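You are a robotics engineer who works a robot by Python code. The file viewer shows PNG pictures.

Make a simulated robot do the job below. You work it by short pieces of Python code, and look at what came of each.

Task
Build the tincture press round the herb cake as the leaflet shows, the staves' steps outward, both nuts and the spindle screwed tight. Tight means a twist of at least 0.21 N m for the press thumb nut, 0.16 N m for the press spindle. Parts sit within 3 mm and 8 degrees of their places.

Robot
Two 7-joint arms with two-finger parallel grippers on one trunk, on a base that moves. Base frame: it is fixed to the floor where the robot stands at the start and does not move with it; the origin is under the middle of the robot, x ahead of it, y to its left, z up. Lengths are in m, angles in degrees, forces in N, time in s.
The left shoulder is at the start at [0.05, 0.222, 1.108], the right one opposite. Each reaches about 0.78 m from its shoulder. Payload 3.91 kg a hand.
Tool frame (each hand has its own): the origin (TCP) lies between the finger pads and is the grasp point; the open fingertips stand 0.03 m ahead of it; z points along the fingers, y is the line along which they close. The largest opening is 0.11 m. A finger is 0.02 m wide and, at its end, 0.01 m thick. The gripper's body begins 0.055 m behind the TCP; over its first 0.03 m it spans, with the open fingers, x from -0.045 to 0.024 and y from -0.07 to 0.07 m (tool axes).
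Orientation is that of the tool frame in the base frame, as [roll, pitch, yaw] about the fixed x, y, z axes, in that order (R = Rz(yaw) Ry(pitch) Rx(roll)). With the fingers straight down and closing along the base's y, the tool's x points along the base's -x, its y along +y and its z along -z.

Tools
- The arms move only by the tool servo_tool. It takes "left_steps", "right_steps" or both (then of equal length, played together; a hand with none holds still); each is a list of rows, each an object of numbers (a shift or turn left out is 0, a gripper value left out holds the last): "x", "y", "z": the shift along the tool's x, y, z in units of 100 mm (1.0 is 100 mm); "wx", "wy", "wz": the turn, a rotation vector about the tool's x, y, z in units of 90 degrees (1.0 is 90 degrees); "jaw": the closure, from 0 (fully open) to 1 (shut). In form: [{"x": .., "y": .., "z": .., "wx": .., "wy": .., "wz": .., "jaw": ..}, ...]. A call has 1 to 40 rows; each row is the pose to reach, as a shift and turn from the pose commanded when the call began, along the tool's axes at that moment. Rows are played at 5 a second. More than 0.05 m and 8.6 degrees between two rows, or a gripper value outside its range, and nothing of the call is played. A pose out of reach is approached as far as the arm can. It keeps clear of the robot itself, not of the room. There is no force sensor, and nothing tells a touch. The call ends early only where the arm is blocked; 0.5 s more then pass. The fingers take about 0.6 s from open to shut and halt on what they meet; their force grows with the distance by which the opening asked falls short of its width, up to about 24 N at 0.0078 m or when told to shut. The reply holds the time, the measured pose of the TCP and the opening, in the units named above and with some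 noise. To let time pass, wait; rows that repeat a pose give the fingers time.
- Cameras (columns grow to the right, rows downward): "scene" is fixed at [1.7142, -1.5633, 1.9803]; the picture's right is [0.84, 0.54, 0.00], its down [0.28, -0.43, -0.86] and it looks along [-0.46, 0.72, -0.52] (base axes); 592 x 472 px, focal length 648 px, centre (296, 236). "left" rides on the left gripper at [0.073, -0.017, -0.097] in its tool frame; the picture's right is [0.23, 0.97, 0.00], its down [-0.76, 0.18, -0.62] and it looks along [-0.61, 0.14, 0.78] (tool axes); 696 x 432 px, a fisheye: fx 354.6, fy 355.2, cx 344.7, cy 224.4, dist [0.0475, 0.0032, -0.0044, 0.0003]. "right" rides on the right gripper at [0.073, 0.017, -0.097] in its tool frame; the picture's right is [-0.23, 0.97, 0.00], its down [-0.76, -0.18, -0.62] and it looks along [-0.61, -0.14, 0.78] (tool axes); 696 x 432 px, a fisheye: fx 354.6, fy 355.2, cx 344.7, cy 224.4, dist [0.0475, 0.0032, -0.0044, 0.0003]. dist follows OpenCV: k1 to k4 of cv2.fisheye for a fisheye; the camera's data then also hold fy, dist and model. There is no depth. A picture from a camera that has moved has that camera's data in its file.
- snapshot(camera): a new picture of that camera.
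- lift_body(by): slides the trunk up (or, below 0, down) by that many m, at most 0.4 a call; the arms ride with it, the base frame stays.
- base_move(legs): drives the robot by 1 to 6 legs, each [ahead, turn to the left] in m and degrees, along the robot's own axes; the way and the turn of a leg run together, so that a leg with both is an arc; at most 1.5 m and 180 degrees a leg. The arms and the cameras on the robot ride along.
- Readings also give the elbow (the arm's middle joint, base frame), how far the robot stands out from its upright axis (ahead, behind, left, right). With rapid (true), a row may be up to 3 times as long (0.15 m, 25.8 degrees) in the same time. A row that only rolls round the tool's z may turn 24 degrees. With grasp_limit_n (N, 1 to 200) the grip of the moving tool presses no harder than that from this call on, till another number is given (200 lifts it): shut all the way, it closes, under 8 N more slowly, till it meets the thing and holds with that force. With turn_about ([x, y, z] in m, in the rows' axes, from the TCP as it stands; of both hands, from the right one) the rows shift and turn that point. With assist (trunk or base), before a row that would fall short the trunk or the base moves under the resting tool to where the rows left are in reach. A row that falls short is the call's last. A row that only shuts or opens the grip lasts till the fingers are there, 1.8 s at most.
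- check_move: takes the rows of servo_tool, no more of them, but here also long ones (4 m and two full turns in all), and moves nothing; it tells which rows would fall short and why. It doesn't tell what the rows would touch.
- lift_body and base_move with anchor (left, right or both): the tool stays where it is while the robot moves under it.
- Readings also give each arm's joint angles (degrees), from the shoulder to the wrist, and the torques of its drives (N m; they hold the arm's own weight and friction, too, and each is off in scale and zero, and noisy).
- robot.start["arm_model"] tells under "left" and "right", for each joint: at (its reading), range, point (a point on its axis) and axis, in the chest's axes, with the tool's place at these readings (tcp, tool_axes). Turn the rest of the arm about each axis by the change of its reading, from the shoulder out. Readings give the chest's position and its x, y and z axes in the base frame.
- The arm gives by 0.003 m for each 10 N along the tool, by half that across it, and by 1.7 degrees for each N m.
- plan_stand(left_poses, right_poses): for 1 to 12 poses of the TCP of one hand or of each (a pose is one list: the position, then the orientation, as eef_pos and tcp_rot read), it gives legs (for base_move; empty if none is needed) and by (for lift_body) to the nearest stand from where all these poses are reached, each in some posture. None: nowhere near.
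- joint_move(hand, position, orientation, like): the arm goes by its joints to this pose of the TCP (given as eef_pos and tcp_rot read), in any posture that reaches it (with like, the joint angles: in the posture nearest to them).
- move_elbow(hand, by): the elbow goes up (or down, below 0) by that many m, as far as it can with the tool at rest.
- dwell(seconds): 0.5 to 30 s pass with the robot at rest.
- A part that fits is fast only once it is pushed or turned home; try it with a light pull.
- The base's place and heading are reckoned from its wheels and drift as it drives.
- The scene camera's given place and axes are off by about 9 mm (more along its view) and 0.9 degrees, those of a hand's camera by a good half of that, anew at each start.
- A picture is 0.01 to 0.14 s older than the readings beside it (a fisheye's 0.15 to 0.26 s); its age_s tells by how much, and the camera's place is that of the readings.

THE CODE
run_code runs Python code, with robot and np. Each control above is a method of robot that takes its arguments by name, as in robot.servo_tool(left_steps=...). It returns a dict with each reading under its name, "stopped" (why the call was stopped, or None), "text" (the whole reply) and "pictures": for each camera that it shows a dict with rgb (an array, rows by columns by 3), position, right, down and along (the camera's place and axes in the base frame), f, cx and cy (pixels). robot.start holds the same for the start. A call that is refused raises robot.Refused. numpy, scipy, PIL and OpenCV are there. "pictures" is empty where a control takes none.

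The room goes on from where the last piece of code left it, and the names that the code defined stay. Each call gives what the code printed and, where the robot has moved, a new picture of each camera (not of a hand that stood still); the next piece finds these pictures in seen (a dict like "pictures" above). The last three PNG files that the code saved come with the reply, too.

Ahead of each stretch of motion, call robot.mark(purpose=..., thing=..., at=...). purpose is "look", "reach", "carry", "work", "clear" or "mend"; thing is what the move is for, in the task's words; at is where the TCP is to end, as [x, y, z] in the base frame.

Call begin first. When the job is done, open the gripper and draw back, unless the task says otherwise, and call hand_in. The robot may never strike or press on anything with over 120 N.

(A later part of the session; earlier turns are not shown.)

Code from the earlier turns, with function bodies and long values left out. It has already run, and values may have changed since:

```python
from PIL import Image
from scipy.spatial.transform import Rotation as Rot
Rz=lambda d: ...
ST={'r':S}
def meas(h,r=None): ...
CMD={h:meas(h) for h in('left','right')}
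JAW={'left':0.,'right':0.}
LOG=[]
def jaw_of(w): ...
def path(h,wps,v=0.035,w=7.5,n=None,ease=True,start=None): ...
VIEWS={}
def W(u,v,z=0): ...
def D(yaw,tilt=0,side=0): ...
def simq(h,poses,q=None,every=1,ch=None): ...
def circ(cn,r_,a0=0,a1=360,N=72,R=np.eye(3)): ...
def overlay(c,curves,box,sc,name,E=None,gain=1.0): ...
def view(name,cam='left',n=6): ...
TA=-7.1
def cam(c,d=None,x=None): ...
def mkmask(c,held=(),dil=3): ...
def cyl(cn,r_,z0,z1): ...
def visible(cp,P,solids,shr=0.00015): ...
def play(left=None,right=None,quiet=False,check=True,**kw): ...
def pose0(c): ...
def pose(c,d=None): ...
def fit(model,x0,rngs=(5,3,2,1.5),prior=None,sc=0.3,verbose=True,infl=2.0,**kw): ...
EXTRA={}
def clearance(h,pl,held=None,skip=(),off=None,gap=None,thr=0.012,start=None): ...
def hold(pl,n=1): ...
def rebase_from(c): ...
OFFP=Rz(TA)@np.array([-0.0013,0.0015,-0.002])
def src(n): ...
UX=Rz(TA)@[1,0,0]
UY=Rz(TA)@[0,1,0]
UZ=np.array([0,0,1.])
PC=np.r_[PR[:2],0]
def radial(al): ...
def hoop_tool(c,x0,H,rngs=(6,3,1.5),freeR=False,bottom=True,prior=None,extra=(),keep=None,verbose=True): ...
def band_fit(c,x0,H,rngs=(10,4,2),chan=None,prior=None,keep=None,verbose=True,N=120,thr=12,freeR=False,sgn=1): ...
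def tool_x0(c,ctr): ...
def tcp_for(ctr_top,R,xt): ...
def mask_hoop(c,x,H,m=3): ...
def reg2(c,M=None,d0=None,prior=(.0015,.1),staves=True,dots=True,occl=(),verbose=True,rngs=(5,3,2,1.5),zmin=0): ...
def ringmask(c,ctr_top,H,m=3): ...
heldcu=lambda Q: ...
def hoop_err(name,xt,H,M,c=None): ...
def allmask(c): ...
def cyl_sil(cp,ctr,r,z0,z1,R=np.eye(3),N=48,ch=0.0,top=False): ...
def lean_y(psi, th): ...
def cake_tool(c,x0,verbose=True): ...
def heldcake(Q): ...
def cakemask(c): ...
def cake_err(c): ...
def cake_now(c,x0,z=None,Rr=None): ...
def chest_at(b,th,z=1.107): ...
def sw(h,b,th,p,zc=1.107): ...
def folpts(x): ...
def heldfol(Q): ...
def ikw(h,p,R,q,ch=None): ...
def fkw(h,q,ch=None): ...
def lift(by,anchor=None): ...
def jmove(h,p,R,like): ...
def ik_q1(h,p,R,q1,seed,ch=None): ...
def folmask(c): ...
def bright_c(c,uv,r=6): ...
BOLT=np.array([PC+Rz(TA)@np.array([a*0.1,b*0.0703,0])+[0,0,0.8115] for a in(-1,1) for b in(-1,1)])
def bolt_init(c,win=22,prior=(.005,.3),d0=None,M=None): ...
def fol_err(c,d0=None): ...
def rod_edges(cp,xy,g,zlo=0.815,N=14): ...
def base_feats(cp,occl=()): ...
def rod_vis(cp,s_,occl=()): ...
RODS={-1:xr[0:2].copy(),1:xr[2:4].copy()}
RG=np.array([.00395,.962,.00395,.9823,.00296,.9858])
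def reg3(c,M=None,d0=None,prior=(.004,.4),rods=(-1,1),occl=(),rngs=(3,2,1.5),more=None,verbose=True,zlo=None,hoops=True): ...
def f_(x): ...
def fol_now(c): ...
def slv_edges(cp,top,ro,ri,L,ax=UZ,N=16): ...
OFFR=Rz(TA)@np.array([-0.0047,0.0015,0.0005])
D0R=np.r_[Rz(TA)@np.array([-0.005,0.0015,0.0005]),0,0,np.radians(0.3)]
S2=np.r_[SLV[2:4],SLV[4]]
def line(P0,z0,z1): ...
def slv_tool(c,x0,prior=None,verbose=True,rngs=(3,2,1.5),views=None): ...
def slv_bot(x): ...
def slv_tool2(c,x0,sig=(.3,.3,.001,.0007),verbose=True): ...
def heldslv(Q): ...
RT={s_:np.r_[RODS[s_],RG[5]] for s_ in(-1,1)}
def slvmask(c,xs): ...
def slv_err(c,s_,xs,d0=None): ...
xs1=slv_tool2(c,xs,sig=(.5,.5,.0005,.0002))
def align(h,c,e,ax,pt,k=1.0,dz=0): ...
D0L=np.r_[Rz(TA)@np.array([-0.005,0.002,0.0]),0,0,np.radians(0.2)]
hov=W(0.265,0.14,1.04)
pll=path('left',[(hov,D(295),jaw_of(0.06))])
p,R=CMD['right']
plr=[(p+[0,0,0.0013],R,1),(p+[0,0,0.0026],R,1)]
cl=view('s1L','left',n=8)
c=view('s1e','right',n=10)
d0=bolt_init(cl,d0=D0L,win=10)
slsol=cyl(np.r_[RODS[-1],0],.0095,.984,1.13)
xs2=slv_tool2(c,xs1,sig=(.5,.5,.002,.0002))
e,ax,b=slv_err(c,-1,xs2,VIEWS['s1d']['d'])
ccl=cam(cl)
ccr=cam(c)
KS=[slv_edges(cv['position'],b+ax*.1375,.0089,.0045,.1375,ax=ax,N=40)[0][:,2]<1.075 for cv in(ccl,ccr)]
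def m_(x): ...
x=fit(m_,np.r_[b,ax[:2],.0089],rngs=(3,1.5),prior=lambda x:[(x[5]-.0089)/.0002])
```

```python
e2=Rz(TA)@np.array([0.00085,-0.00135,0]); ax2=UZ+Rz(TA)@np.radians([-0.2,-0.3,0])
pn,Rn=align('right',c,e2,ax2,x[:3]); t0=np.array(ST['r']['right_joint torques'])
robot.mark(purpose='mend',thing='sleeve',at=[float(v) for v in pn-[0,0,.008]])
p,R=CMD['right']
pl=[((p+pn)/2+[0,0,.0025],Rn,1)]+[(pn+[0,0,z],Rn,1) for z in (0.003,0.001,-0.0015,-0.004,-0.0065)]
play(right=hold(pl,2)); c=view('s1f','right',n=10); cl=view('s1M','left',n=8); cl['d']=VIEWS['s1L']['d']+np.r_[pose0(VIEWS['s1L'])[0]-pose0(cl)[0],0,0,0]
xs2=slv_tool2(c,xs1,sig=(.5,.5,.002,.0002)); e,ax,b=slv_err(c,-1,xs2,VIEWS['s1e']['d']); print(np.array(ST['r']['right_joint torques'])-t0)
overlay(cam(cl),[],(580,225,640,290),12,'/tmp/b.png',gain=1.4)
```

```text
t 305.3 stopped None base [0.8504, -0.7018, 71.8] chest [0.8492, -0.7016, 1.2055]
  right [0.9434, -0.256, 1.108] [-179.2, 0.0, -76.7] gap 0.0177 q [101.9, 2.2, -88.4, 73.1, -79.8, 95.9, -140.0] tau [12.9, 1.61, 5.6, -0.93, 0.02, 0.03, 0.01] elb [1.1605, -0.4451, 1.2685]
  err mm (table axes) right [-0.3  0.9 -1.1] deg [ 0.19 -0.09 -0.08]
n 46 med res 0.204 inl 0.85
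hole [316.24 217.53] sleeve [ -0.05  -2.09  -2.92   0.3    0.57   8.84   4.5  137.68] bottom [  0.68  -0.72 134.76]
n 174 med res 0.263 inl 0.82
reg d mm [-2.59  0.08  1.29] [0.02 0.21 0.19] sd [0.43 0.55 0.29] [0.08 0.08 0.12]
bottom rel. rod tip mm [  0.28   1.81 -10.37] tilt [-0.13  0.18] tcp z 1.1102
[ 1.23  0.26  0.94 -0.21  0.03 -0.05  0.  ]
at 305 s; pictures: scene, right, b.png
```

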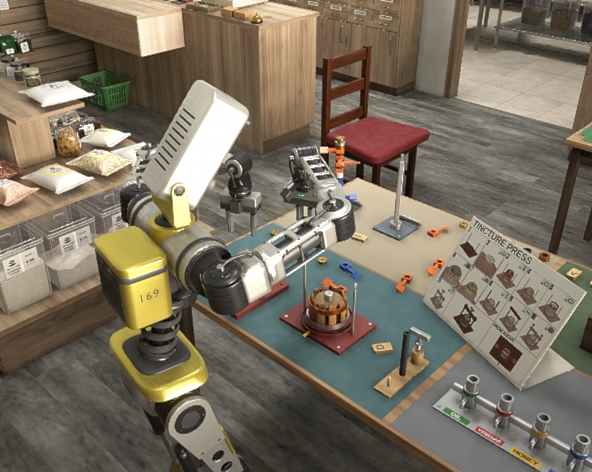

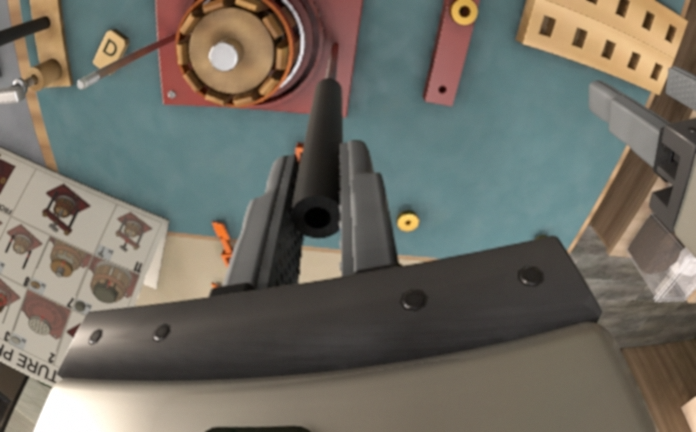

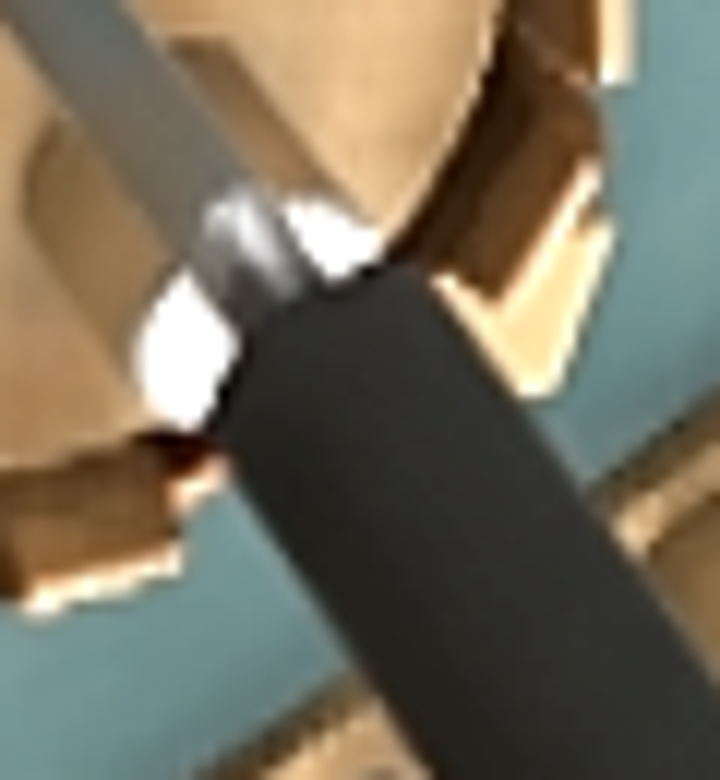

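```python
p,R=CMD['right']; p=p-UY*0.0003; t0=np.array(ST['r']['right_joint torques']); pn=p-[0,0,0.1703]
robot.mark(purpose='carry',thing='sleeve',at=[float(v) for v in pn])
pl=path('right',[(p-[0,0,0.03],R,1,0.4),(p-[0,0,0.15],R,1,0.7),(p-[0,0,0.164],R,1,0.3),(pn,R,1,0.1)]); print(len(pl))
play(right=hold(pl,1)); c=view('s1g','right',n=10); cl=view('s1N','left',n=8)
xs2=slv_tool2(c,xs1,sig=(.5,.5,.002,.0002)); e,ax,b=slv_err(c,-1,xs2,VIEWS['s1f']['d']); print(b[2],np.array(ST['r']['right_joint torques'])-t0)
overlay(cam(cl),[],(480,110,680,310),5,'/tmp/b.png',gain=1.4)
```

```text
13
t 308.2 stopped None base [0.8504, -0.7017, 71.8] chest [0.8494, -0.7019, 1.2055]
  right [0.9446, -0.2575, 0.9405] [-179.3, 0.0, -76.7] gap 0.0177 q [85.9, 2.1, -99.1, 74.2, -92.0, 80.5, -138.8] tau [10.93, -1.37, 4.58, 0.7, 0.27, -0.26, 0.02] elb [1.1605, -0.4393, 1.1815]
  err mm (table axes) right [ 1.1 -0.1  1.7] deg [ 0.16 -0.   -0.08]
n 12 med res 0.224 inl 0.75
hole [299.09 207.67] sleeve [  5.42  -6.5   -3.06   0.14   0.62   8.89   4.5  137.67] bottom [  5.75  -5.   134.61]
n 65 med res 0.282 inl 0.77
reg d mm [-3.5   1.52  2.07] [ 0.02  0.17 -0.11] sd [0.3  0.55 0.58] [0.17 0.16 0.16]
bottom rel. rod tip mm [   6.22   -1.31 -177.48] tilt [0.03 0.12] tcp z 0.9429
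0.8083169711820686 [-1.97 -2.98 -1.02  1.63  0.25 -0.29  0.01]
at 308 s; pictures: scene, right, b.png
```

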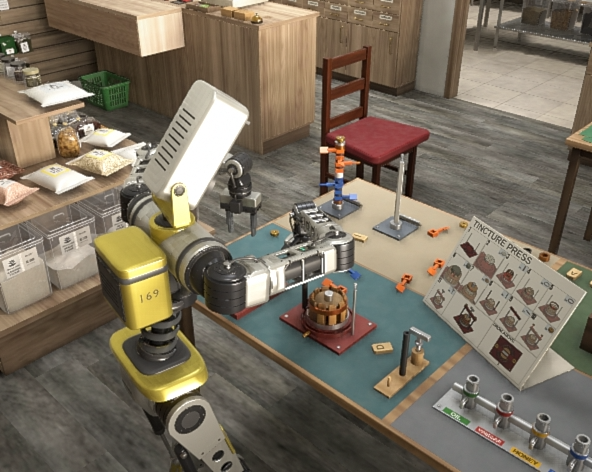

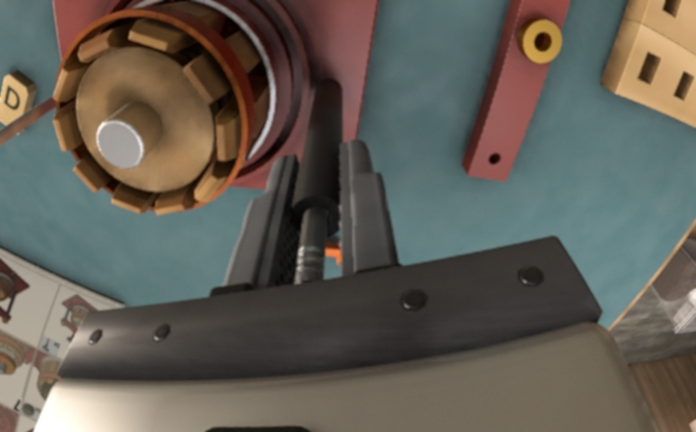

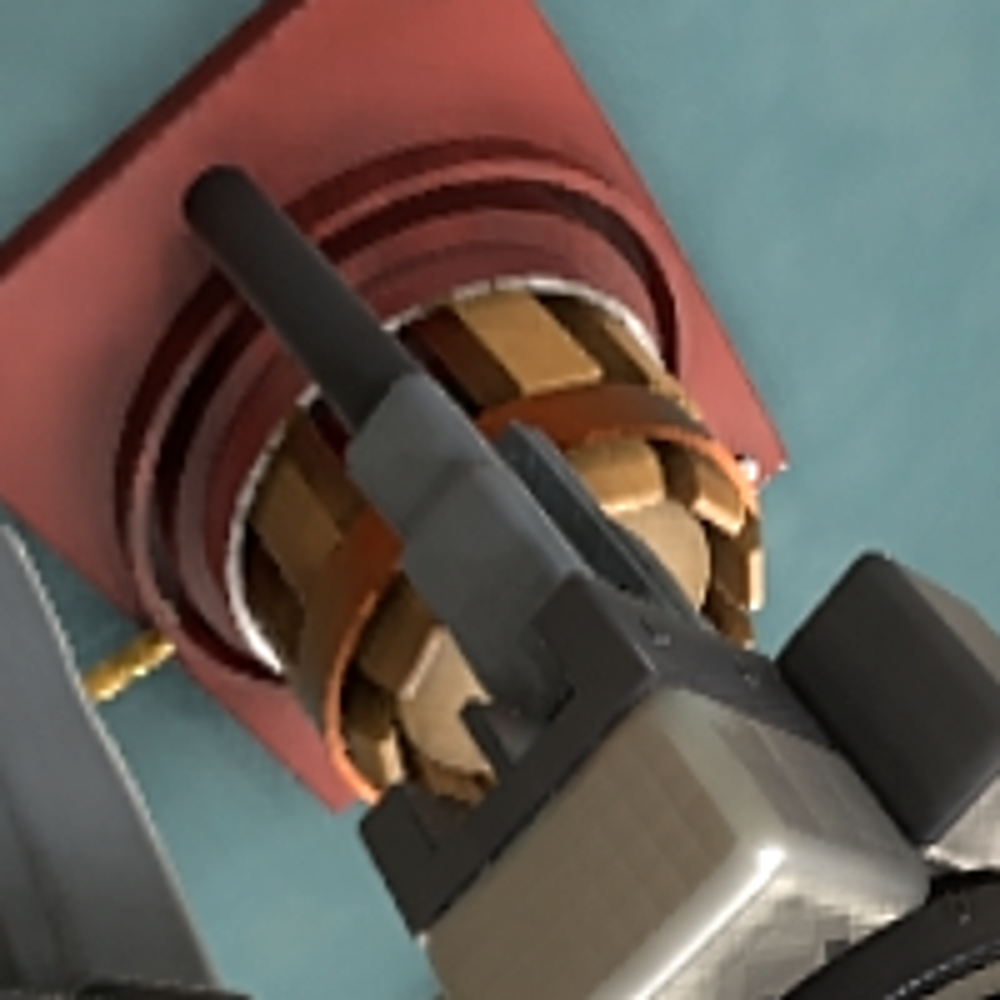

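```python
EXTRA['sL']=(line(RT[-1],.81,.946),.009)
p,R=CMD['right']; jo=jaw_of(0.038)
robot.mark(purpose='clear',thing='sleeve',at=[float(v) for v in p+[0,0,.05]-UY*0.03])
pg=S2-[0,0,0.003]-OFFR+Rz(TA)@np.array([0.0004,0,0]); Rg=D(89.7)@Rot.from_rotvec(np.radians([0,0,0])).as_matrix()
pl0=[(p+[0,0,.001],R,jo)]*2
play(right=pl0,quiet=True)
pl=path('right',[(p+[0,0,0.035]+R[:,0]*0.012,R,jo,0.7),(W(0.50,0.135,1.02),D(106),jo),(W(0.66,0.125,1.03),D(97),jo),(W(0.80,0.155,1.015),Rg,jo),(pg+[0,0,0.045]-UX*0.003,Rg,jo),(pg,Rg,jo,0.5)])
simq('right',pl,every=4); assert clearance('right',pl,thr=0.02,off=OFFR)>0.003
robot.mark(purpose='reach',thing='sleeve',at=[float(v) for v in pg])
play(right=hold(pl,1)); c=view('s2a','right',n=10); cl=view('s2L','left',n=8)
reg3(c,None,d0=VIEWS['s1a']['d'],prior=(.006,.25),rods=(1,))
p,R=pose(c); xs0=tool_x0(c,S2); dn=R.T@-UZ; x0=np.r_[xs0[:3],np.degrees(dn[0]),np.degrees(dn[1]),.0089,.0045,.1375]; print(x0)
x=slv_tool2(c,x0,sig=(.3,.3,.001,.0007))
overlay(slv_tool.ct,[slv_tool.P],(240,50,400,260),5,'/tmp/a.png',gain=1.8)
```

```text
0 [  87.    3.  -98.   76.  -91.   82. -138.] err 0.0 0.0 elbow uv [0.7  0.04 1.19]
4 [  95.   18.  -94.  101.  -86.   87. -124.] err 0.0 0.0 elbow uv [0.78 0.02 1.23]
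8 [  96.   42.  -94.  109.  -86.   88. -132.] err 0.0 0.0 elbow uv [ 0.88 -0.06  1.23]
12 [  95.   54.  -96.   96.  -87.   88. -150.] err 0.0 0.0 elbow uv [ 0.91 -0.11  1.22]
16 [  88.   54.  -98.   84.  -90.   80. -162.] err 0.0 0.0 elbow uv [ 0.91 -0.11  1.2 ]
18 [  86.   54.  -99.   83.  -91.   78. -162.] err 0.0 0.0 elbow uv [ 0.91 -0.11  1.19]
rows 19 clearance: {'rod-1': (8.2, 'body', 0), 's2': (9.3, 'f-', 15), 'sL': (7.1, 'F-', 0)}
t 313.4 stopped None base [0.8504, -0.7017, 71.8] chest [0.8497, -0.7021, 1.2071]
  right [1.3177, -0.3332, 0.9387] [-179.9, 0.1, -96.9] gap 0.0373 q [85.3, 53.7, -98.2, 82.7, -91.5, 77.6, -161.9] tau [11.76, 1.22, 5.83, 0.26, 0.03, 0.11, -0.02] elb [1.3521, -0.6141, 1.1882]
  err mm (table axes) right [-0.6  0.3  1. ] deg [ 0.1  -0.1   0.02]
n 83 med res 0.196 inl 0.83
reg d mm [-3.97  0.45  0.58] [0.06 0.05 0.05] sd [0.85 0.73 1.25] [0.17 0.2  0.12]
[-0.0002  0.001  -0.0028  0.1994  0.0607  0.0089  0.0045  0.1375]
n 71 med res 0.159 inl 0.89
hole [322.82 214.42] sleeve [  0.79   0.57  -3.14   0.28   0.35   8.86   4.5  137.72] bottom [  1.46   1.42 134.58]
at 313 s; pictures: scene, right, a.png
```

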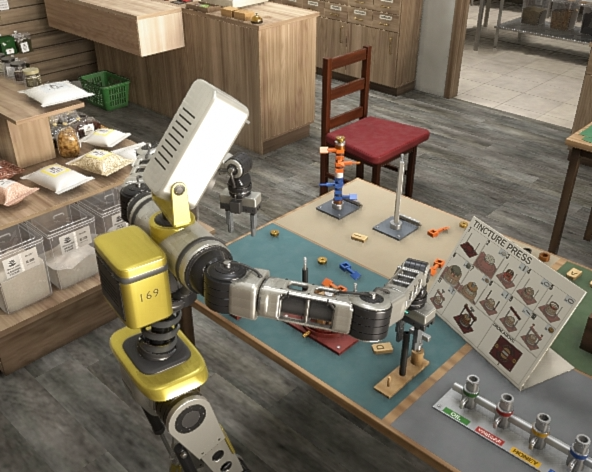

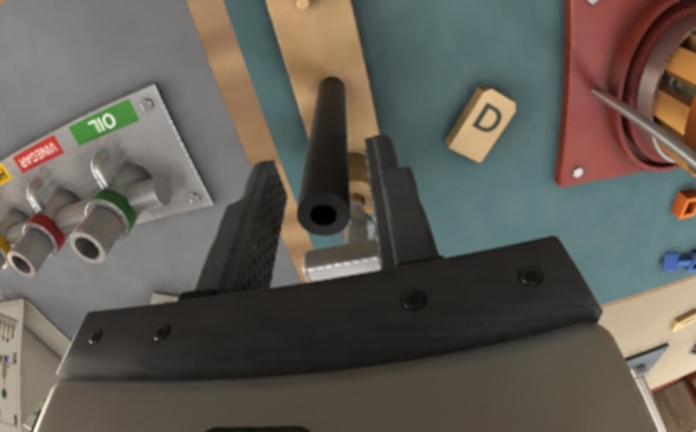

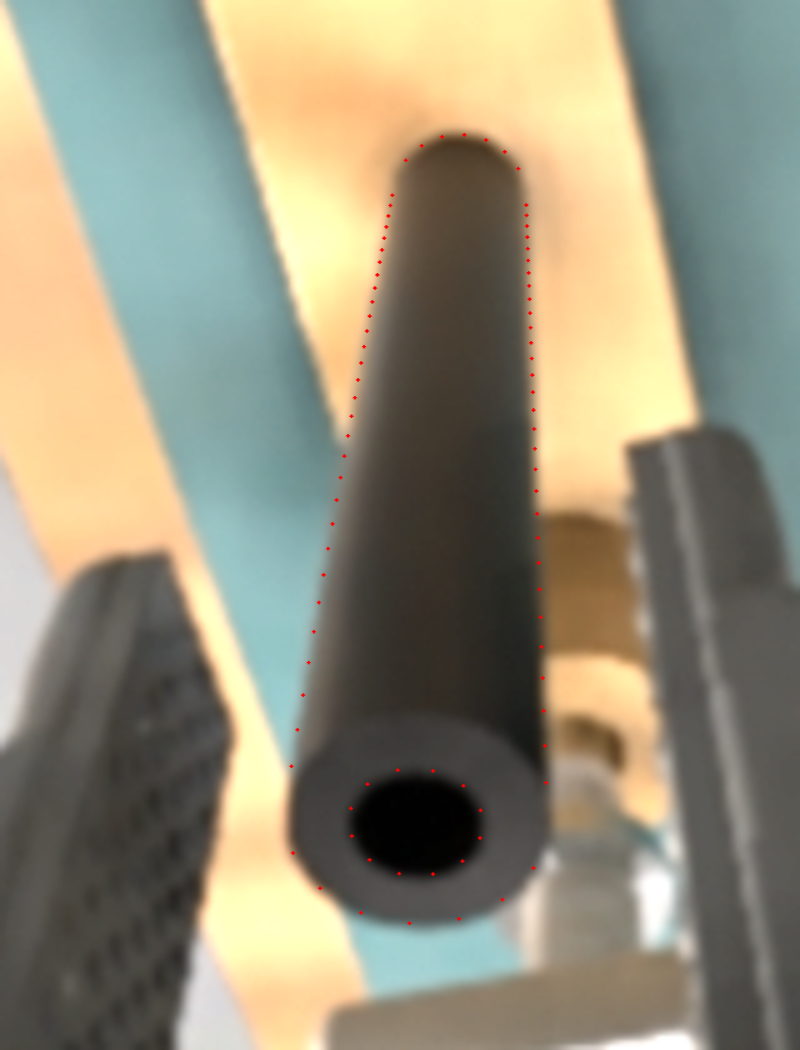

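```python
p,R=CMD['right']; pg=p+R@np.array([x[0]-0.0003,x[1]+0.0018,0])
play(right=[(pg,R,JAW['right']+0.08),(pg,R,1),(pg,R,1),(pg,R,1)],quiet=True); c=view('s2b','right',n=10)
xs=slv_tool2(c,np.r_[.0003,-.002,x[2],.2,.6,.0089,.0045,.1376],sig=(.3,.3,.0005,.0002)); del EXTRA['s2']
BIAS=np.array([0.0013,0.0003,-0.002])
Rl=D(108)@Rot.from_rotvec(np.radians([0.8,-0.2,0])).as_matrix(); print(np.round(np.degrees(-(Rl@(slv_bot(xs)-xs[:3]))/.1376@Rz(TA))[:2],2))
pre=RT[1]+[0,0,0.008]-Rl@(slv_bot(xs)+BIAS)-Rz(TA)@np.array([-0.0038,0.0012,0.0008])
pl=path('right',[(pg+[0,0,0.02],R,1,0.4),(pg+[0,0,0.07],R,1),(W(0.77,0.165,1.115),D(96),1),(pre+[0,0,0.016]+UX*0.02-UY*0.004,Rl,1),(pre,Rl,1,0.4)])
simq('right',pl,every=3); assert clearance('right',pl,held=heldslv,thr=0.04,gap=0.018,off=OFFR)>0.002
robot.mark(purpose='carry',thing='sleeve',at=[float(v) for v in pre])
play(right=hold(pl,2)); c=view('s2c','right',n=12); cl=view('s2M','left',n=8)
slsolL=cyl(np.r_[RODS[-1],0],.0095,.81,.947)
def slv_err(c,s_,xs,d0=None):
    d0=bolt_init(c,M=slvmask(c,xs),d0=D0R,win=12) if d0 is None else d0
    cp=cam(c,d0)['position']; more=slv_edges(cp,np.r_[RODS[-1],.9455],.0089,.0045,.1365); more=(more[0][:32],more[1][:32]); k=visible(cp,more[0],[cyl(PC,0.061,.824,.9)],shr=-.002)
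    reg3(c,slvmask(c,xs),d0=d0,prior=(.006,.2),occl=[slsolL],more=(more[0][k],more[1][k])); p,R=pose(c); b=p+R@(slv_bot(xs)+BIAS); t=p+R@(xs[:3]+BIAS); ax=(t-b)/np.linalg.norm(t-b)
    print('bottom rel. rod tip mm',np.round((b-RT[s_])@Rz(TA)*1000,2),'tilt',np.round(np.degrees(ax@Rz(TA))[:2],2),'tcp z',round(p[2],4)); return b-RT[s_],ax,b
xs1=slv_tool2(c,xs,sig=(.5,.5,.0005,.0002)); e,ax,b=slv_err(c,1,xs1)
overlay(cam(c),[reg3.P,BOLT,slv_tool.P@pose(c)[1].T+pose(c)[0]],(240,0,600,290),4,'/tmp/a.png',gain=1.3)
Image.fromarray(np.clip(cl['f32']*1.2,0,255).astype(np.uint8)).crop((496,150,696,350)).resize((1000,1000),Image.BICUBIC).save('/tmp/b.png')
```

```text
n 43 med res 0.083 inl 0.91
hole [316.68 216.17] sleeve [  0.61  -1.75  -3.1    0.29   0.53   8.84   4.5  137.61] bottom [  1.3   -0.47 134.5 ]
[-0.28  0.  ]
0 [  86.   54.  -98.   83.  -91.   78. -161.] err 0.0 0.0 elbow uv [ 0.91 -0.11  1.19]
3 [  94.   55.  -95.   85.  -88.   88. -162.] err 0.0 0.0 elbow uv [ 0.91 -0.11  1.22]
6 [ 102.   50.  -91.   89.  -82.   98. -157.] err 0.0 0.0 elbow uv [ 0.9  -0.1   1.25]
9 [ 105.   37.  -89.   87.  -79.  100. -155.] err 0.0 0.0 elbow uv [ 0.86 -0.04  1.27]
12 [ 104.   30.  -89.   85.  -79.   99. -154.] err 0.0 0.0 elbow uv [ 0.83 -0.02  1.27]
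13 [ 104.   30.  -90.   85.  -80.   98. -154.] err 0.0 0.0 elbow uv [ 0.83 -0.02  1.27]
rows 14 clearance: {'rod1': (1.3, 'held', 13), 'spin': (28.3, 'f-', 0)}
Traceback (most recent call last):
  File "code172", line 9, in <module>
    simq('right',pl,every=3); assert clearance('right',pl,held=heldslv,thr=0.04,gap=0.018,off=OFFR)>0.002
                                     ^^^^^^^^^^^^^^^^^^^^^^^^^^^^^^^^^^^^^^^^^^^^^^^^^^^^^^^^^^^^^^^^^^^^
AssertionError
at 315 s; pictures: scene, right
```

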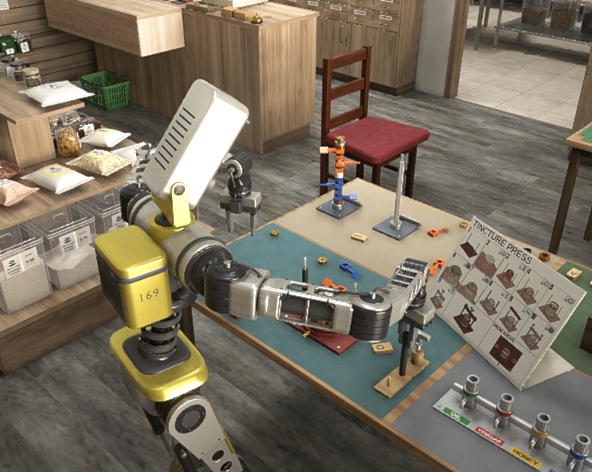

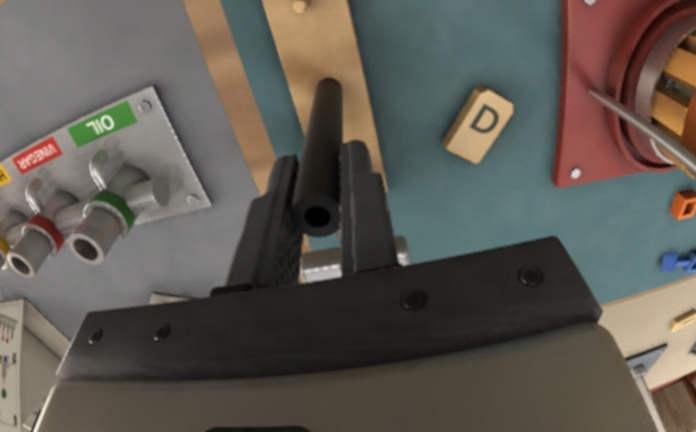

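```python
robot.mark(purpose='carry',thing='sleeve',at=[float(v) for v in pre])
play(right=hold(pl,2)); c=view('s2c','right',n=12); cl=view('s2M','left',n=8)
slsolL=cyl(np.r_[RODS[-1],0],.0095,.81,.947)
def slv_err(c,s_,xs,d0=None):
    d0=bolt_init(c,M=slvmask(c,xs),d0=D0R,win=12) if d0 is None else d0
    cp=cam(c,d0)['position']; more=slv_edges(cp,np.r_[RODS[-1],.9455],.0089,.0045,.1365); more=(more[0][:32],more[1][:32]); k=visible(cp,more[0],[cyl(PC,0.061,.824,.9)],shr=-.002)
    reg3(c,slvmask(c,xs),d0=d0,prior=(.006,.2),occl=[slsolL],more=(more[0][k],more[1][k])); p,R=pose(c); b=p+R@(slv_bot(xs)+BIAS); t=p+R@(xs[:3]+BIAS); ax=(t-b)/np.linalg.norm(t-b)
    print('bottom rel. rod tip mm',np.round((b-RT[s_])@Rz(TA)*1000,2),'tilt',np.round(np.degrees(ax@Rz(TA))[:2],2),'tcp z',round(p[2],4)); return b-RT[s_],ax,b
xs1=slv_tool2(c,xs,sig=(.5,.5,.0005,.0002)); e,ax,b=slv_err(c,1,xs1)
overlay(cam(c),[reg3.P,BOLT,slv_tool.P@pose(c)[1].T+pose(c)[0]],(240,0,600,290),4,'/tmp/a.png',gain=1.3)
Image.fromarray(np.clip(cl['f32']*1.2,0,255).astype(np.uint8)).crop((496,150,696,350)).resize((1000,1000),Image.BICUBIC).save('/tmp/b.png')
```

```text
t 317.8 stopped None base [0.8504, -0.7018, 71.8] chest [0.8494, -0.7019, 1.2085]
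  right [1.1257, -0.2792, 1.1243] [-179.2, 0.0, -78.6] gap 0.0176 q [103.2, 29.8, -89.3, 84.9, -80.0, 98.5, -153.8] tau [13.18, 0.26, 5.99, -0.86, 0.01, 0.08, -0.01] elb [1.2811, -0.5201, 1.2705]
  err mm (table axes) right [-0.2  0.2 -1.2] deg [-0.19 -0.06  0.02]
n 45 med res 0.205 inl 0.96
hole [315.49 216.41] sleeve [  0.51  -2.17  -2.99   0.3    0.78   8.79   4.5  137.63] bottom [  1.22  -0.28 134.62]
bolts [[509.0, 10.0], [481.0, 119.0]] res [[-0.2, -0.1], [0.4, 0.2]] d [-3.1 -0.7  2.5] [0.05 0.08 0.12]
n 176 med res 0.209 inl 0.8
reg d mm [-4.8   0.55 -0.05] [ 0.15 -0.02  0.37] sd [0.45 0.63 0.34] [0.1  0.08 0.12]
bottom rel. rod tip mm [-0.95  0.17  6.72] tilt [-0.15  0.08] tcp z 1.1251
at 318 s; pictures: scene, right, a.png, b.png
```

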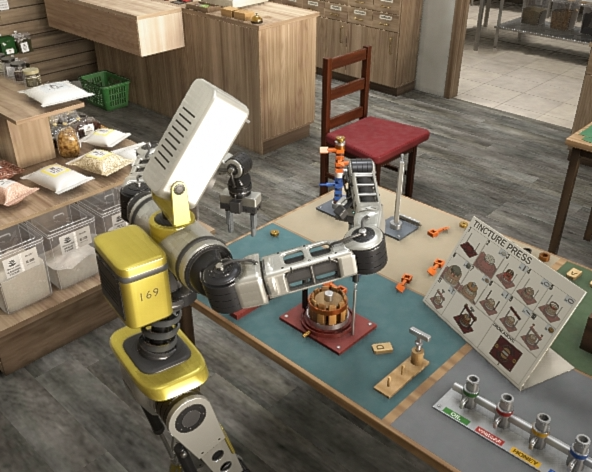

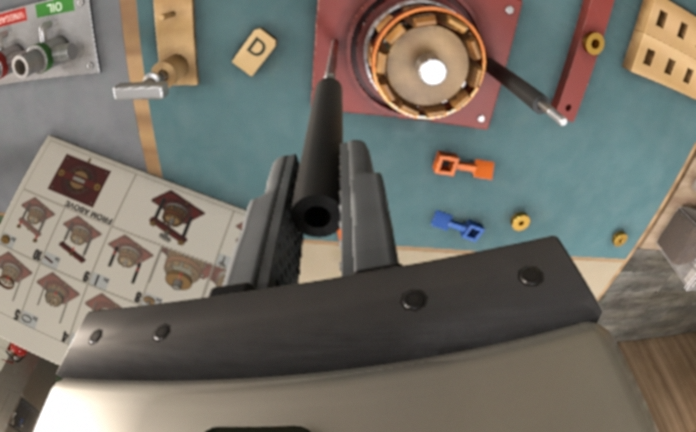

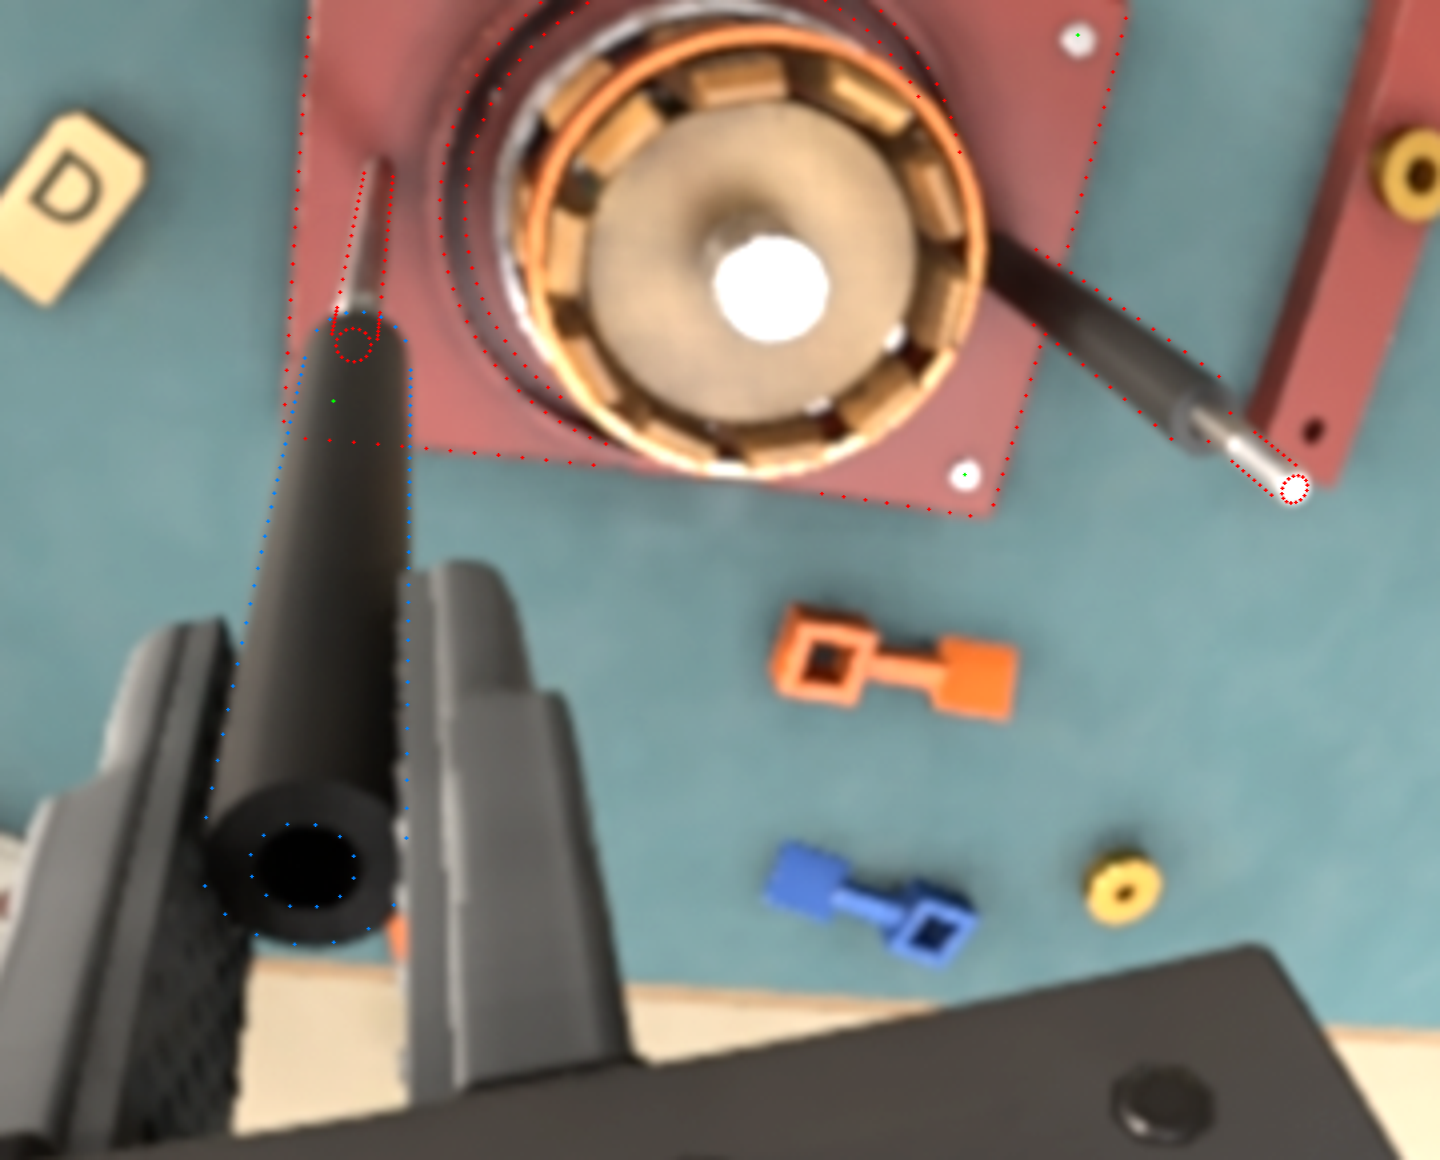

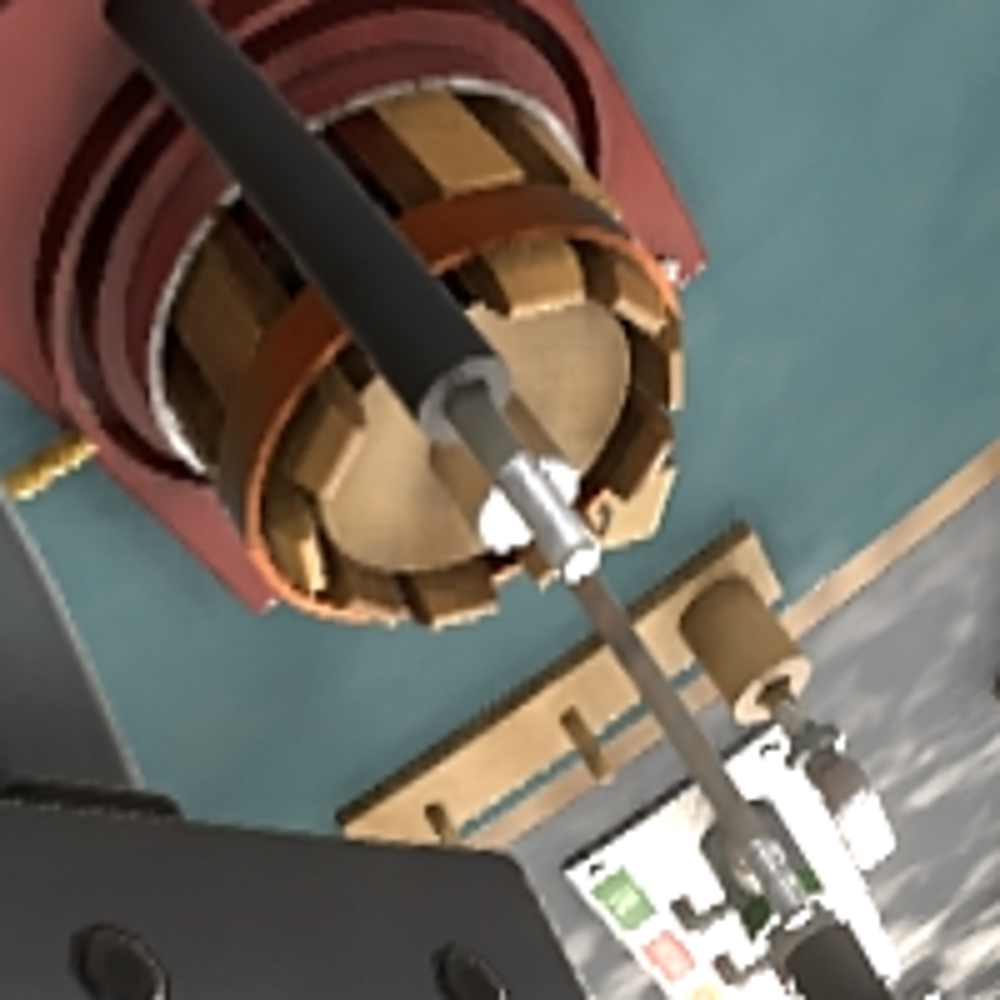

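```python
cl['d']=VIEWS['s1L']['d']+np.r_[pose0(VIEWS['s1L'])[0]-pose0(cl)[0],0,0,0]
reg3(cl,None,prior=(.006,.2),rods=(-1,1),occl=[slsolL],rngs=(2,1.5)); mkmask(cl); ccl=cam(cl)
overlay(ccl,[rod_edges(ccl['position'],RODS[1],RG)[0],slv_edges(ccl['position'],b+ax*.1375,.0089,.0045,.1375,ax=ax,N=60)[0]],(625,300,696,380),13,'/tmp/a.png',gain=1.1)
```

```text
n 197 med res 0.131 inl 0.95
reg d mm [-2.24  1.91 -0.72] [0.09 0.13 0.11] sd [0.39 0.38 0.39] [0.06 0.07 0.07]
at 318 s; pictures: a.png
```

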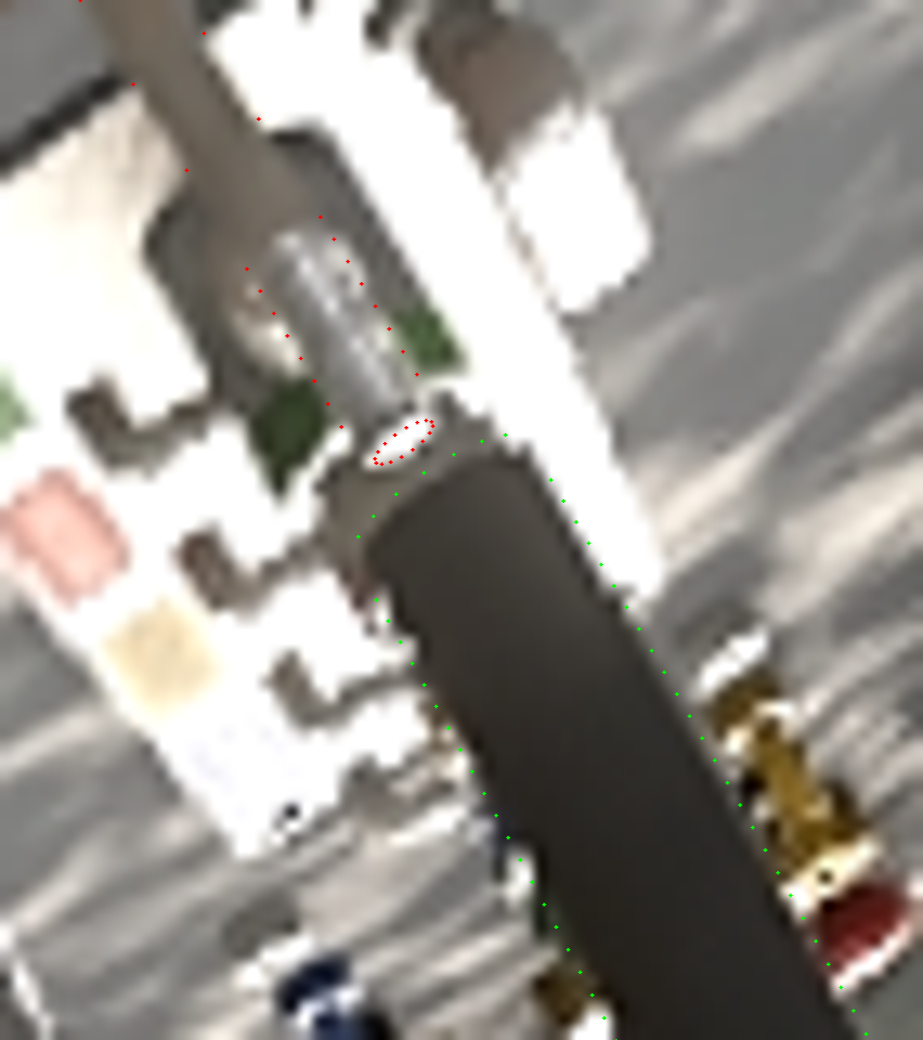

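```python
pn,Rn=align('right',c,e-UY*0.0003,ax,b,k=0); t0=np.array(ST['r']['right_joint torques'])
pl=[(pn-[0,0,z],Rn,1) for z in (0.002,0.0045,0.007,0.0095,0.012,0.0145)]
r=play(right=hold(pl,1)); print(np.array(r['right_joint torques'])-t0); ez=(meas('right')[0]-CMD['right'][0])[2]
if ez<0.0012:
    p,R=CMD['right']; pn=p-[0,0,b[2]+0.0008-0.0145-0.809+0.0022]
    robot.mark(purpose='carry',thing='sleeve',at=[float(v) for v in pn]); dz=p[2]-pn[2]; print(dz)
    pl=path('right',[(p-[0,0,0.03],R,1,0.4),(p-[0,0,dz-.02],R,1,0.7),(p-[0,0,dz-.006],R,1,0.3),(pn,R,1,0.1)])
    r=play(right=hold(pl,1)); print(np.array(r['right_joint torques'])-t0)
```

```text
t 319.3 stopped None base [0.8504, -0.7018, 71.8] chest [0.8494, -0.7019, 1.2085]
  right [1.1258, -0.2788, 1.1109] [-179.2, 0.0, -78.6] gap 0.0176 q [101.7, 30.3, -89.8, 85.8, -81.0, 97.1, -153.6] tau [13.01, 0.36, 5.91, -0.67, -0.07, -0.02, 0.03] elb [1.2826, -0.5175, 1.2675]
  err mm (table axes) right [-1.1  0.5 -0.1] deg [-0.19 -0.06  0.02]
[-0.17  0.1  -0.08  0.19 -0.08 -0.1   0.04]
0.17202245259366933
t 322.2 stopped None base [0.8504, -0.7017, 71.8] chest [0.8494, -0.702, 1.2085]
  right [1.1276, -0.2793, 0.9387] [-179.4, 0.2, -78.6] gap 0.0176 q [85.5, 30.5, -98.6, 86.8, -93.9, 79.0, -152.6] tau [12.88, -0.34, 5.92, 0.13, -0.09, -0.03, 0.01] elb [1.286, -0.5142, 1.1859]
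  err mm (table axes) right [ 0.7  0.2 -0.3] deg [-0.06  0.19  0.02]
[-0.3  -0.6  -0.07  0.99 -0.1  -0.11  0.02]
at 322 s; pictures: scene, right
```

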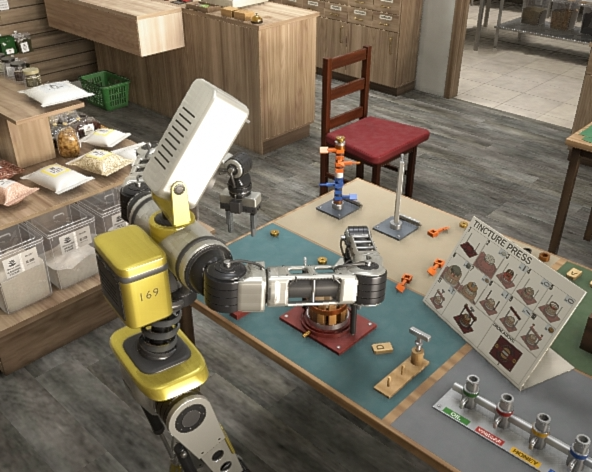

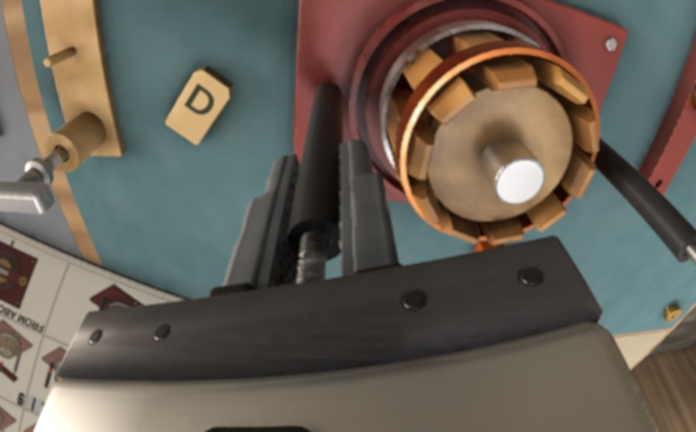

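```python
c=view('s2d','right',n=12); cl=view('s2N','left',n=8)
reg3(c,slvmask(c,xs1),d0=VIEWS['s2c']['d'],prior=(.006,.2),occl=[slsolL],rods=()); cc=cam(c); p,R=pose(c); print('tcp z',p[2])
mkmask(c)
def m_(x):
    P,T=slv_edges(cc['position'],np.r_[x[:2],x[2]+.137],.0089,.0045,.137,N=30); k=np.r_[np.ones(60,bool),np.zeros(7,bool),np.ones(7,bool),np.zeros(8,bool)]; return [(cc,P[k],T[k])]
x=fit(m_,np.r_[RODS[1],0.818],rngs=(4,2,1.5),prior=lambda x:list((x[:2]-RODS[1])/.0005)); print(np.round((x-RT[1])@Rz(TA)*1000,1),x[2])
overlay(cc,[slv_edges(cc['position'],np.r_[x[:2],x[2]+.137],.0089,.0045,.137,N=30)[0],circ(np.r_[RODS[1],.809],.0089,N=16)[0]],(250,60,400,300),5,'/tmp/a.png',gain=2)
for r_ in LOG[-3:]: print(r_['time'],r_['right_eef_pos'],r_['right_joint torques'])
```

```text
n 105 med res 0.185 inl 0.97
reg d mm [-4.95  1.18  0.4 ] [-0.03 -0.04  0.12] sd [0.25 0.41 0.37] [0.19 0.11 0.1 ]
tcp z 0.9392310083052311
numpy/_core/fromnumeric.py:3860: RuntimeWarning: Mean of empty slice.
  return _methods._mean(a, axis=axis, dtype=dtype,
numpy/_core/_methods.py:144: RuntimeWarning: invalid value encountered in scalar divide
  ret = ret.dtype.type(ret / rcount)
code57:12: RuntimeWarning: Mean of empty slice.
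  if verbose: print('n',len(e),'med res',np.median(np.abs(e)).round(3),'inl',(np.abs(e)<0.6).mean().round(2))
n 0 med res nan inl nan
[   0.     0.  -167.8] 0.818
317.8 [1.1257, -0.2792, 1.1243] [13.18, 0.26, 5.99, -0.86, 0.01, 0.08, -0.01]
319.3 [1.1258, -0.2788, 1.1109] [13.01, 0.36, 5.91, -0.67, -0.07, -0.02, 0.03]
322.2 [1.1276, -0.2793, 0.9387] [12.88, -0.34, 5.92, 0.13, -0.09, -0.03, 0.01]
at 322 s; pictures: a.png
```

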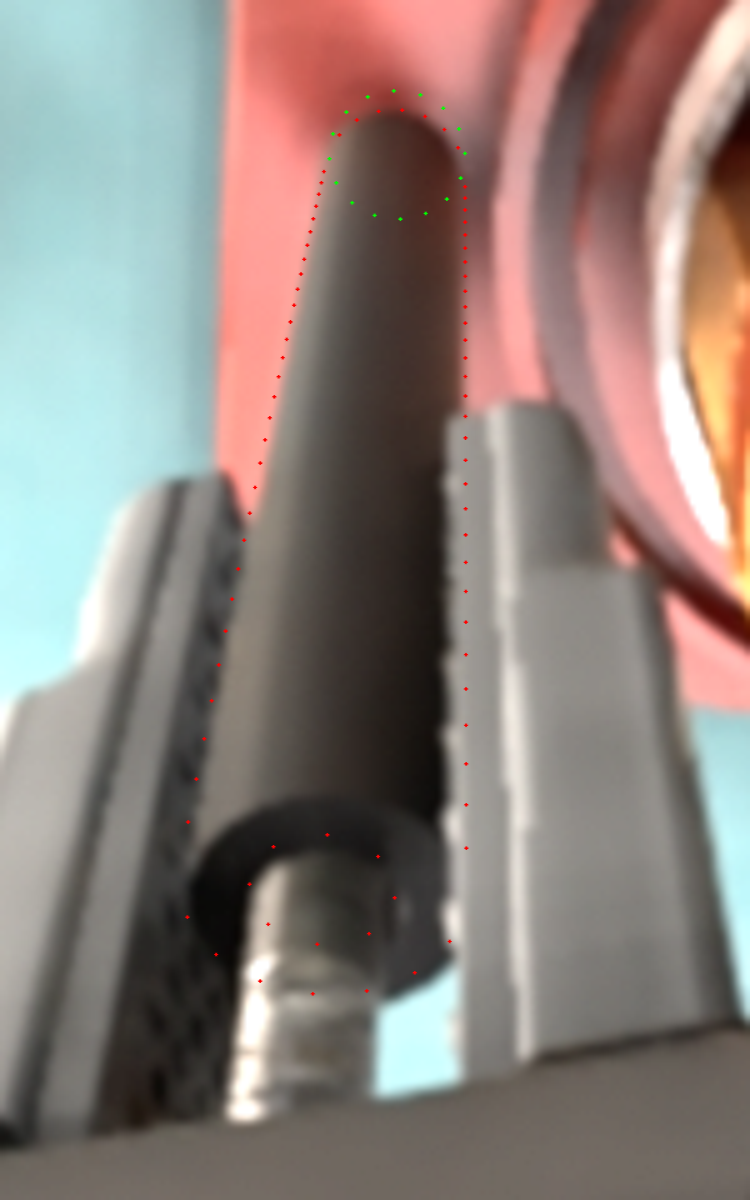

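```python
p,R=CMD['right']
robot.mark(purpose='clear',thing='sleeve',at=[float(v) for v in p])
play(right=[(p,R,jo)]*3); c=view('s2e','right',n=12); cl=view('s2O','left',n=8)
reg3(c,slvmask(c,xs1),d0=VIEWS['s2d']['d'],prior=(.006,.2),occl=[slsolL],rods=()); cc=cam(c)
overlay(cc,[slv_edges(cc['position'],np.r_[RODS[1],.809+.137],.0089,.0045,.137,N=30)[0],slv_edges(cc['position'],np.r_[RODS[-1],.809+.137],.0089,.0045,.137,N=30)[0]],(250,60,696,300),3,'/tmp/a.png',gain=1.8)
# spindle pictures
ims=[]
for nm,ctr in (('d2r',(478,190)),('s2c',(155,80)),('s2e',(50,165)),('f0',(45,240)),('s2M',(650,295)),('s1c',(40,85))):
    v=VIEWS[nm]; hw=50; im=Image.fromarray(np.clip(v['f32']*1.1,0,255).astype(np.uint8)).crop((ctr[0]-hw,ctr[1]-hw,ctr[0]+hw,ctr[1]+hw)).resize((500,500),Image.BICUBIC); ims.append(np.array(im))
Image.fromarray(np.vstack([np.hstack(ims[:3]),np.hstack(ims[3:])])).save('/tmp/b.png')
```

```text
t 323.2 stopped None base [0.8504, -0.7018, 71.8] chest [0.8494, -0.702, 1.2085]
  right [1.1277, -0.2794, 0.9387] [-179.4, 0.2, -78.6] gap 0.0375 q [85.5, 30.5, -98.6, 86.8, -94.0, 79.0, -152.6] tau [13.19, -0.32, 5.76, 0.22, 0.0, 0.04, 0.01] elb [1.286, -0.5142, 1.1859]
  err mm (table axes) right [ 0.8  0.1 -0.3] deg [-0.06  0.19  0.02]
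n 113 med res 0.175 inl 0.94
reg d mm [-5.1   0.99  0.51] [ 0.03 -0.02  0.14] sd [0.25 0.4  0.35] [0.18 0.1  0.09]
at 323 s; pictures: scene, right, a.png, b.png
```

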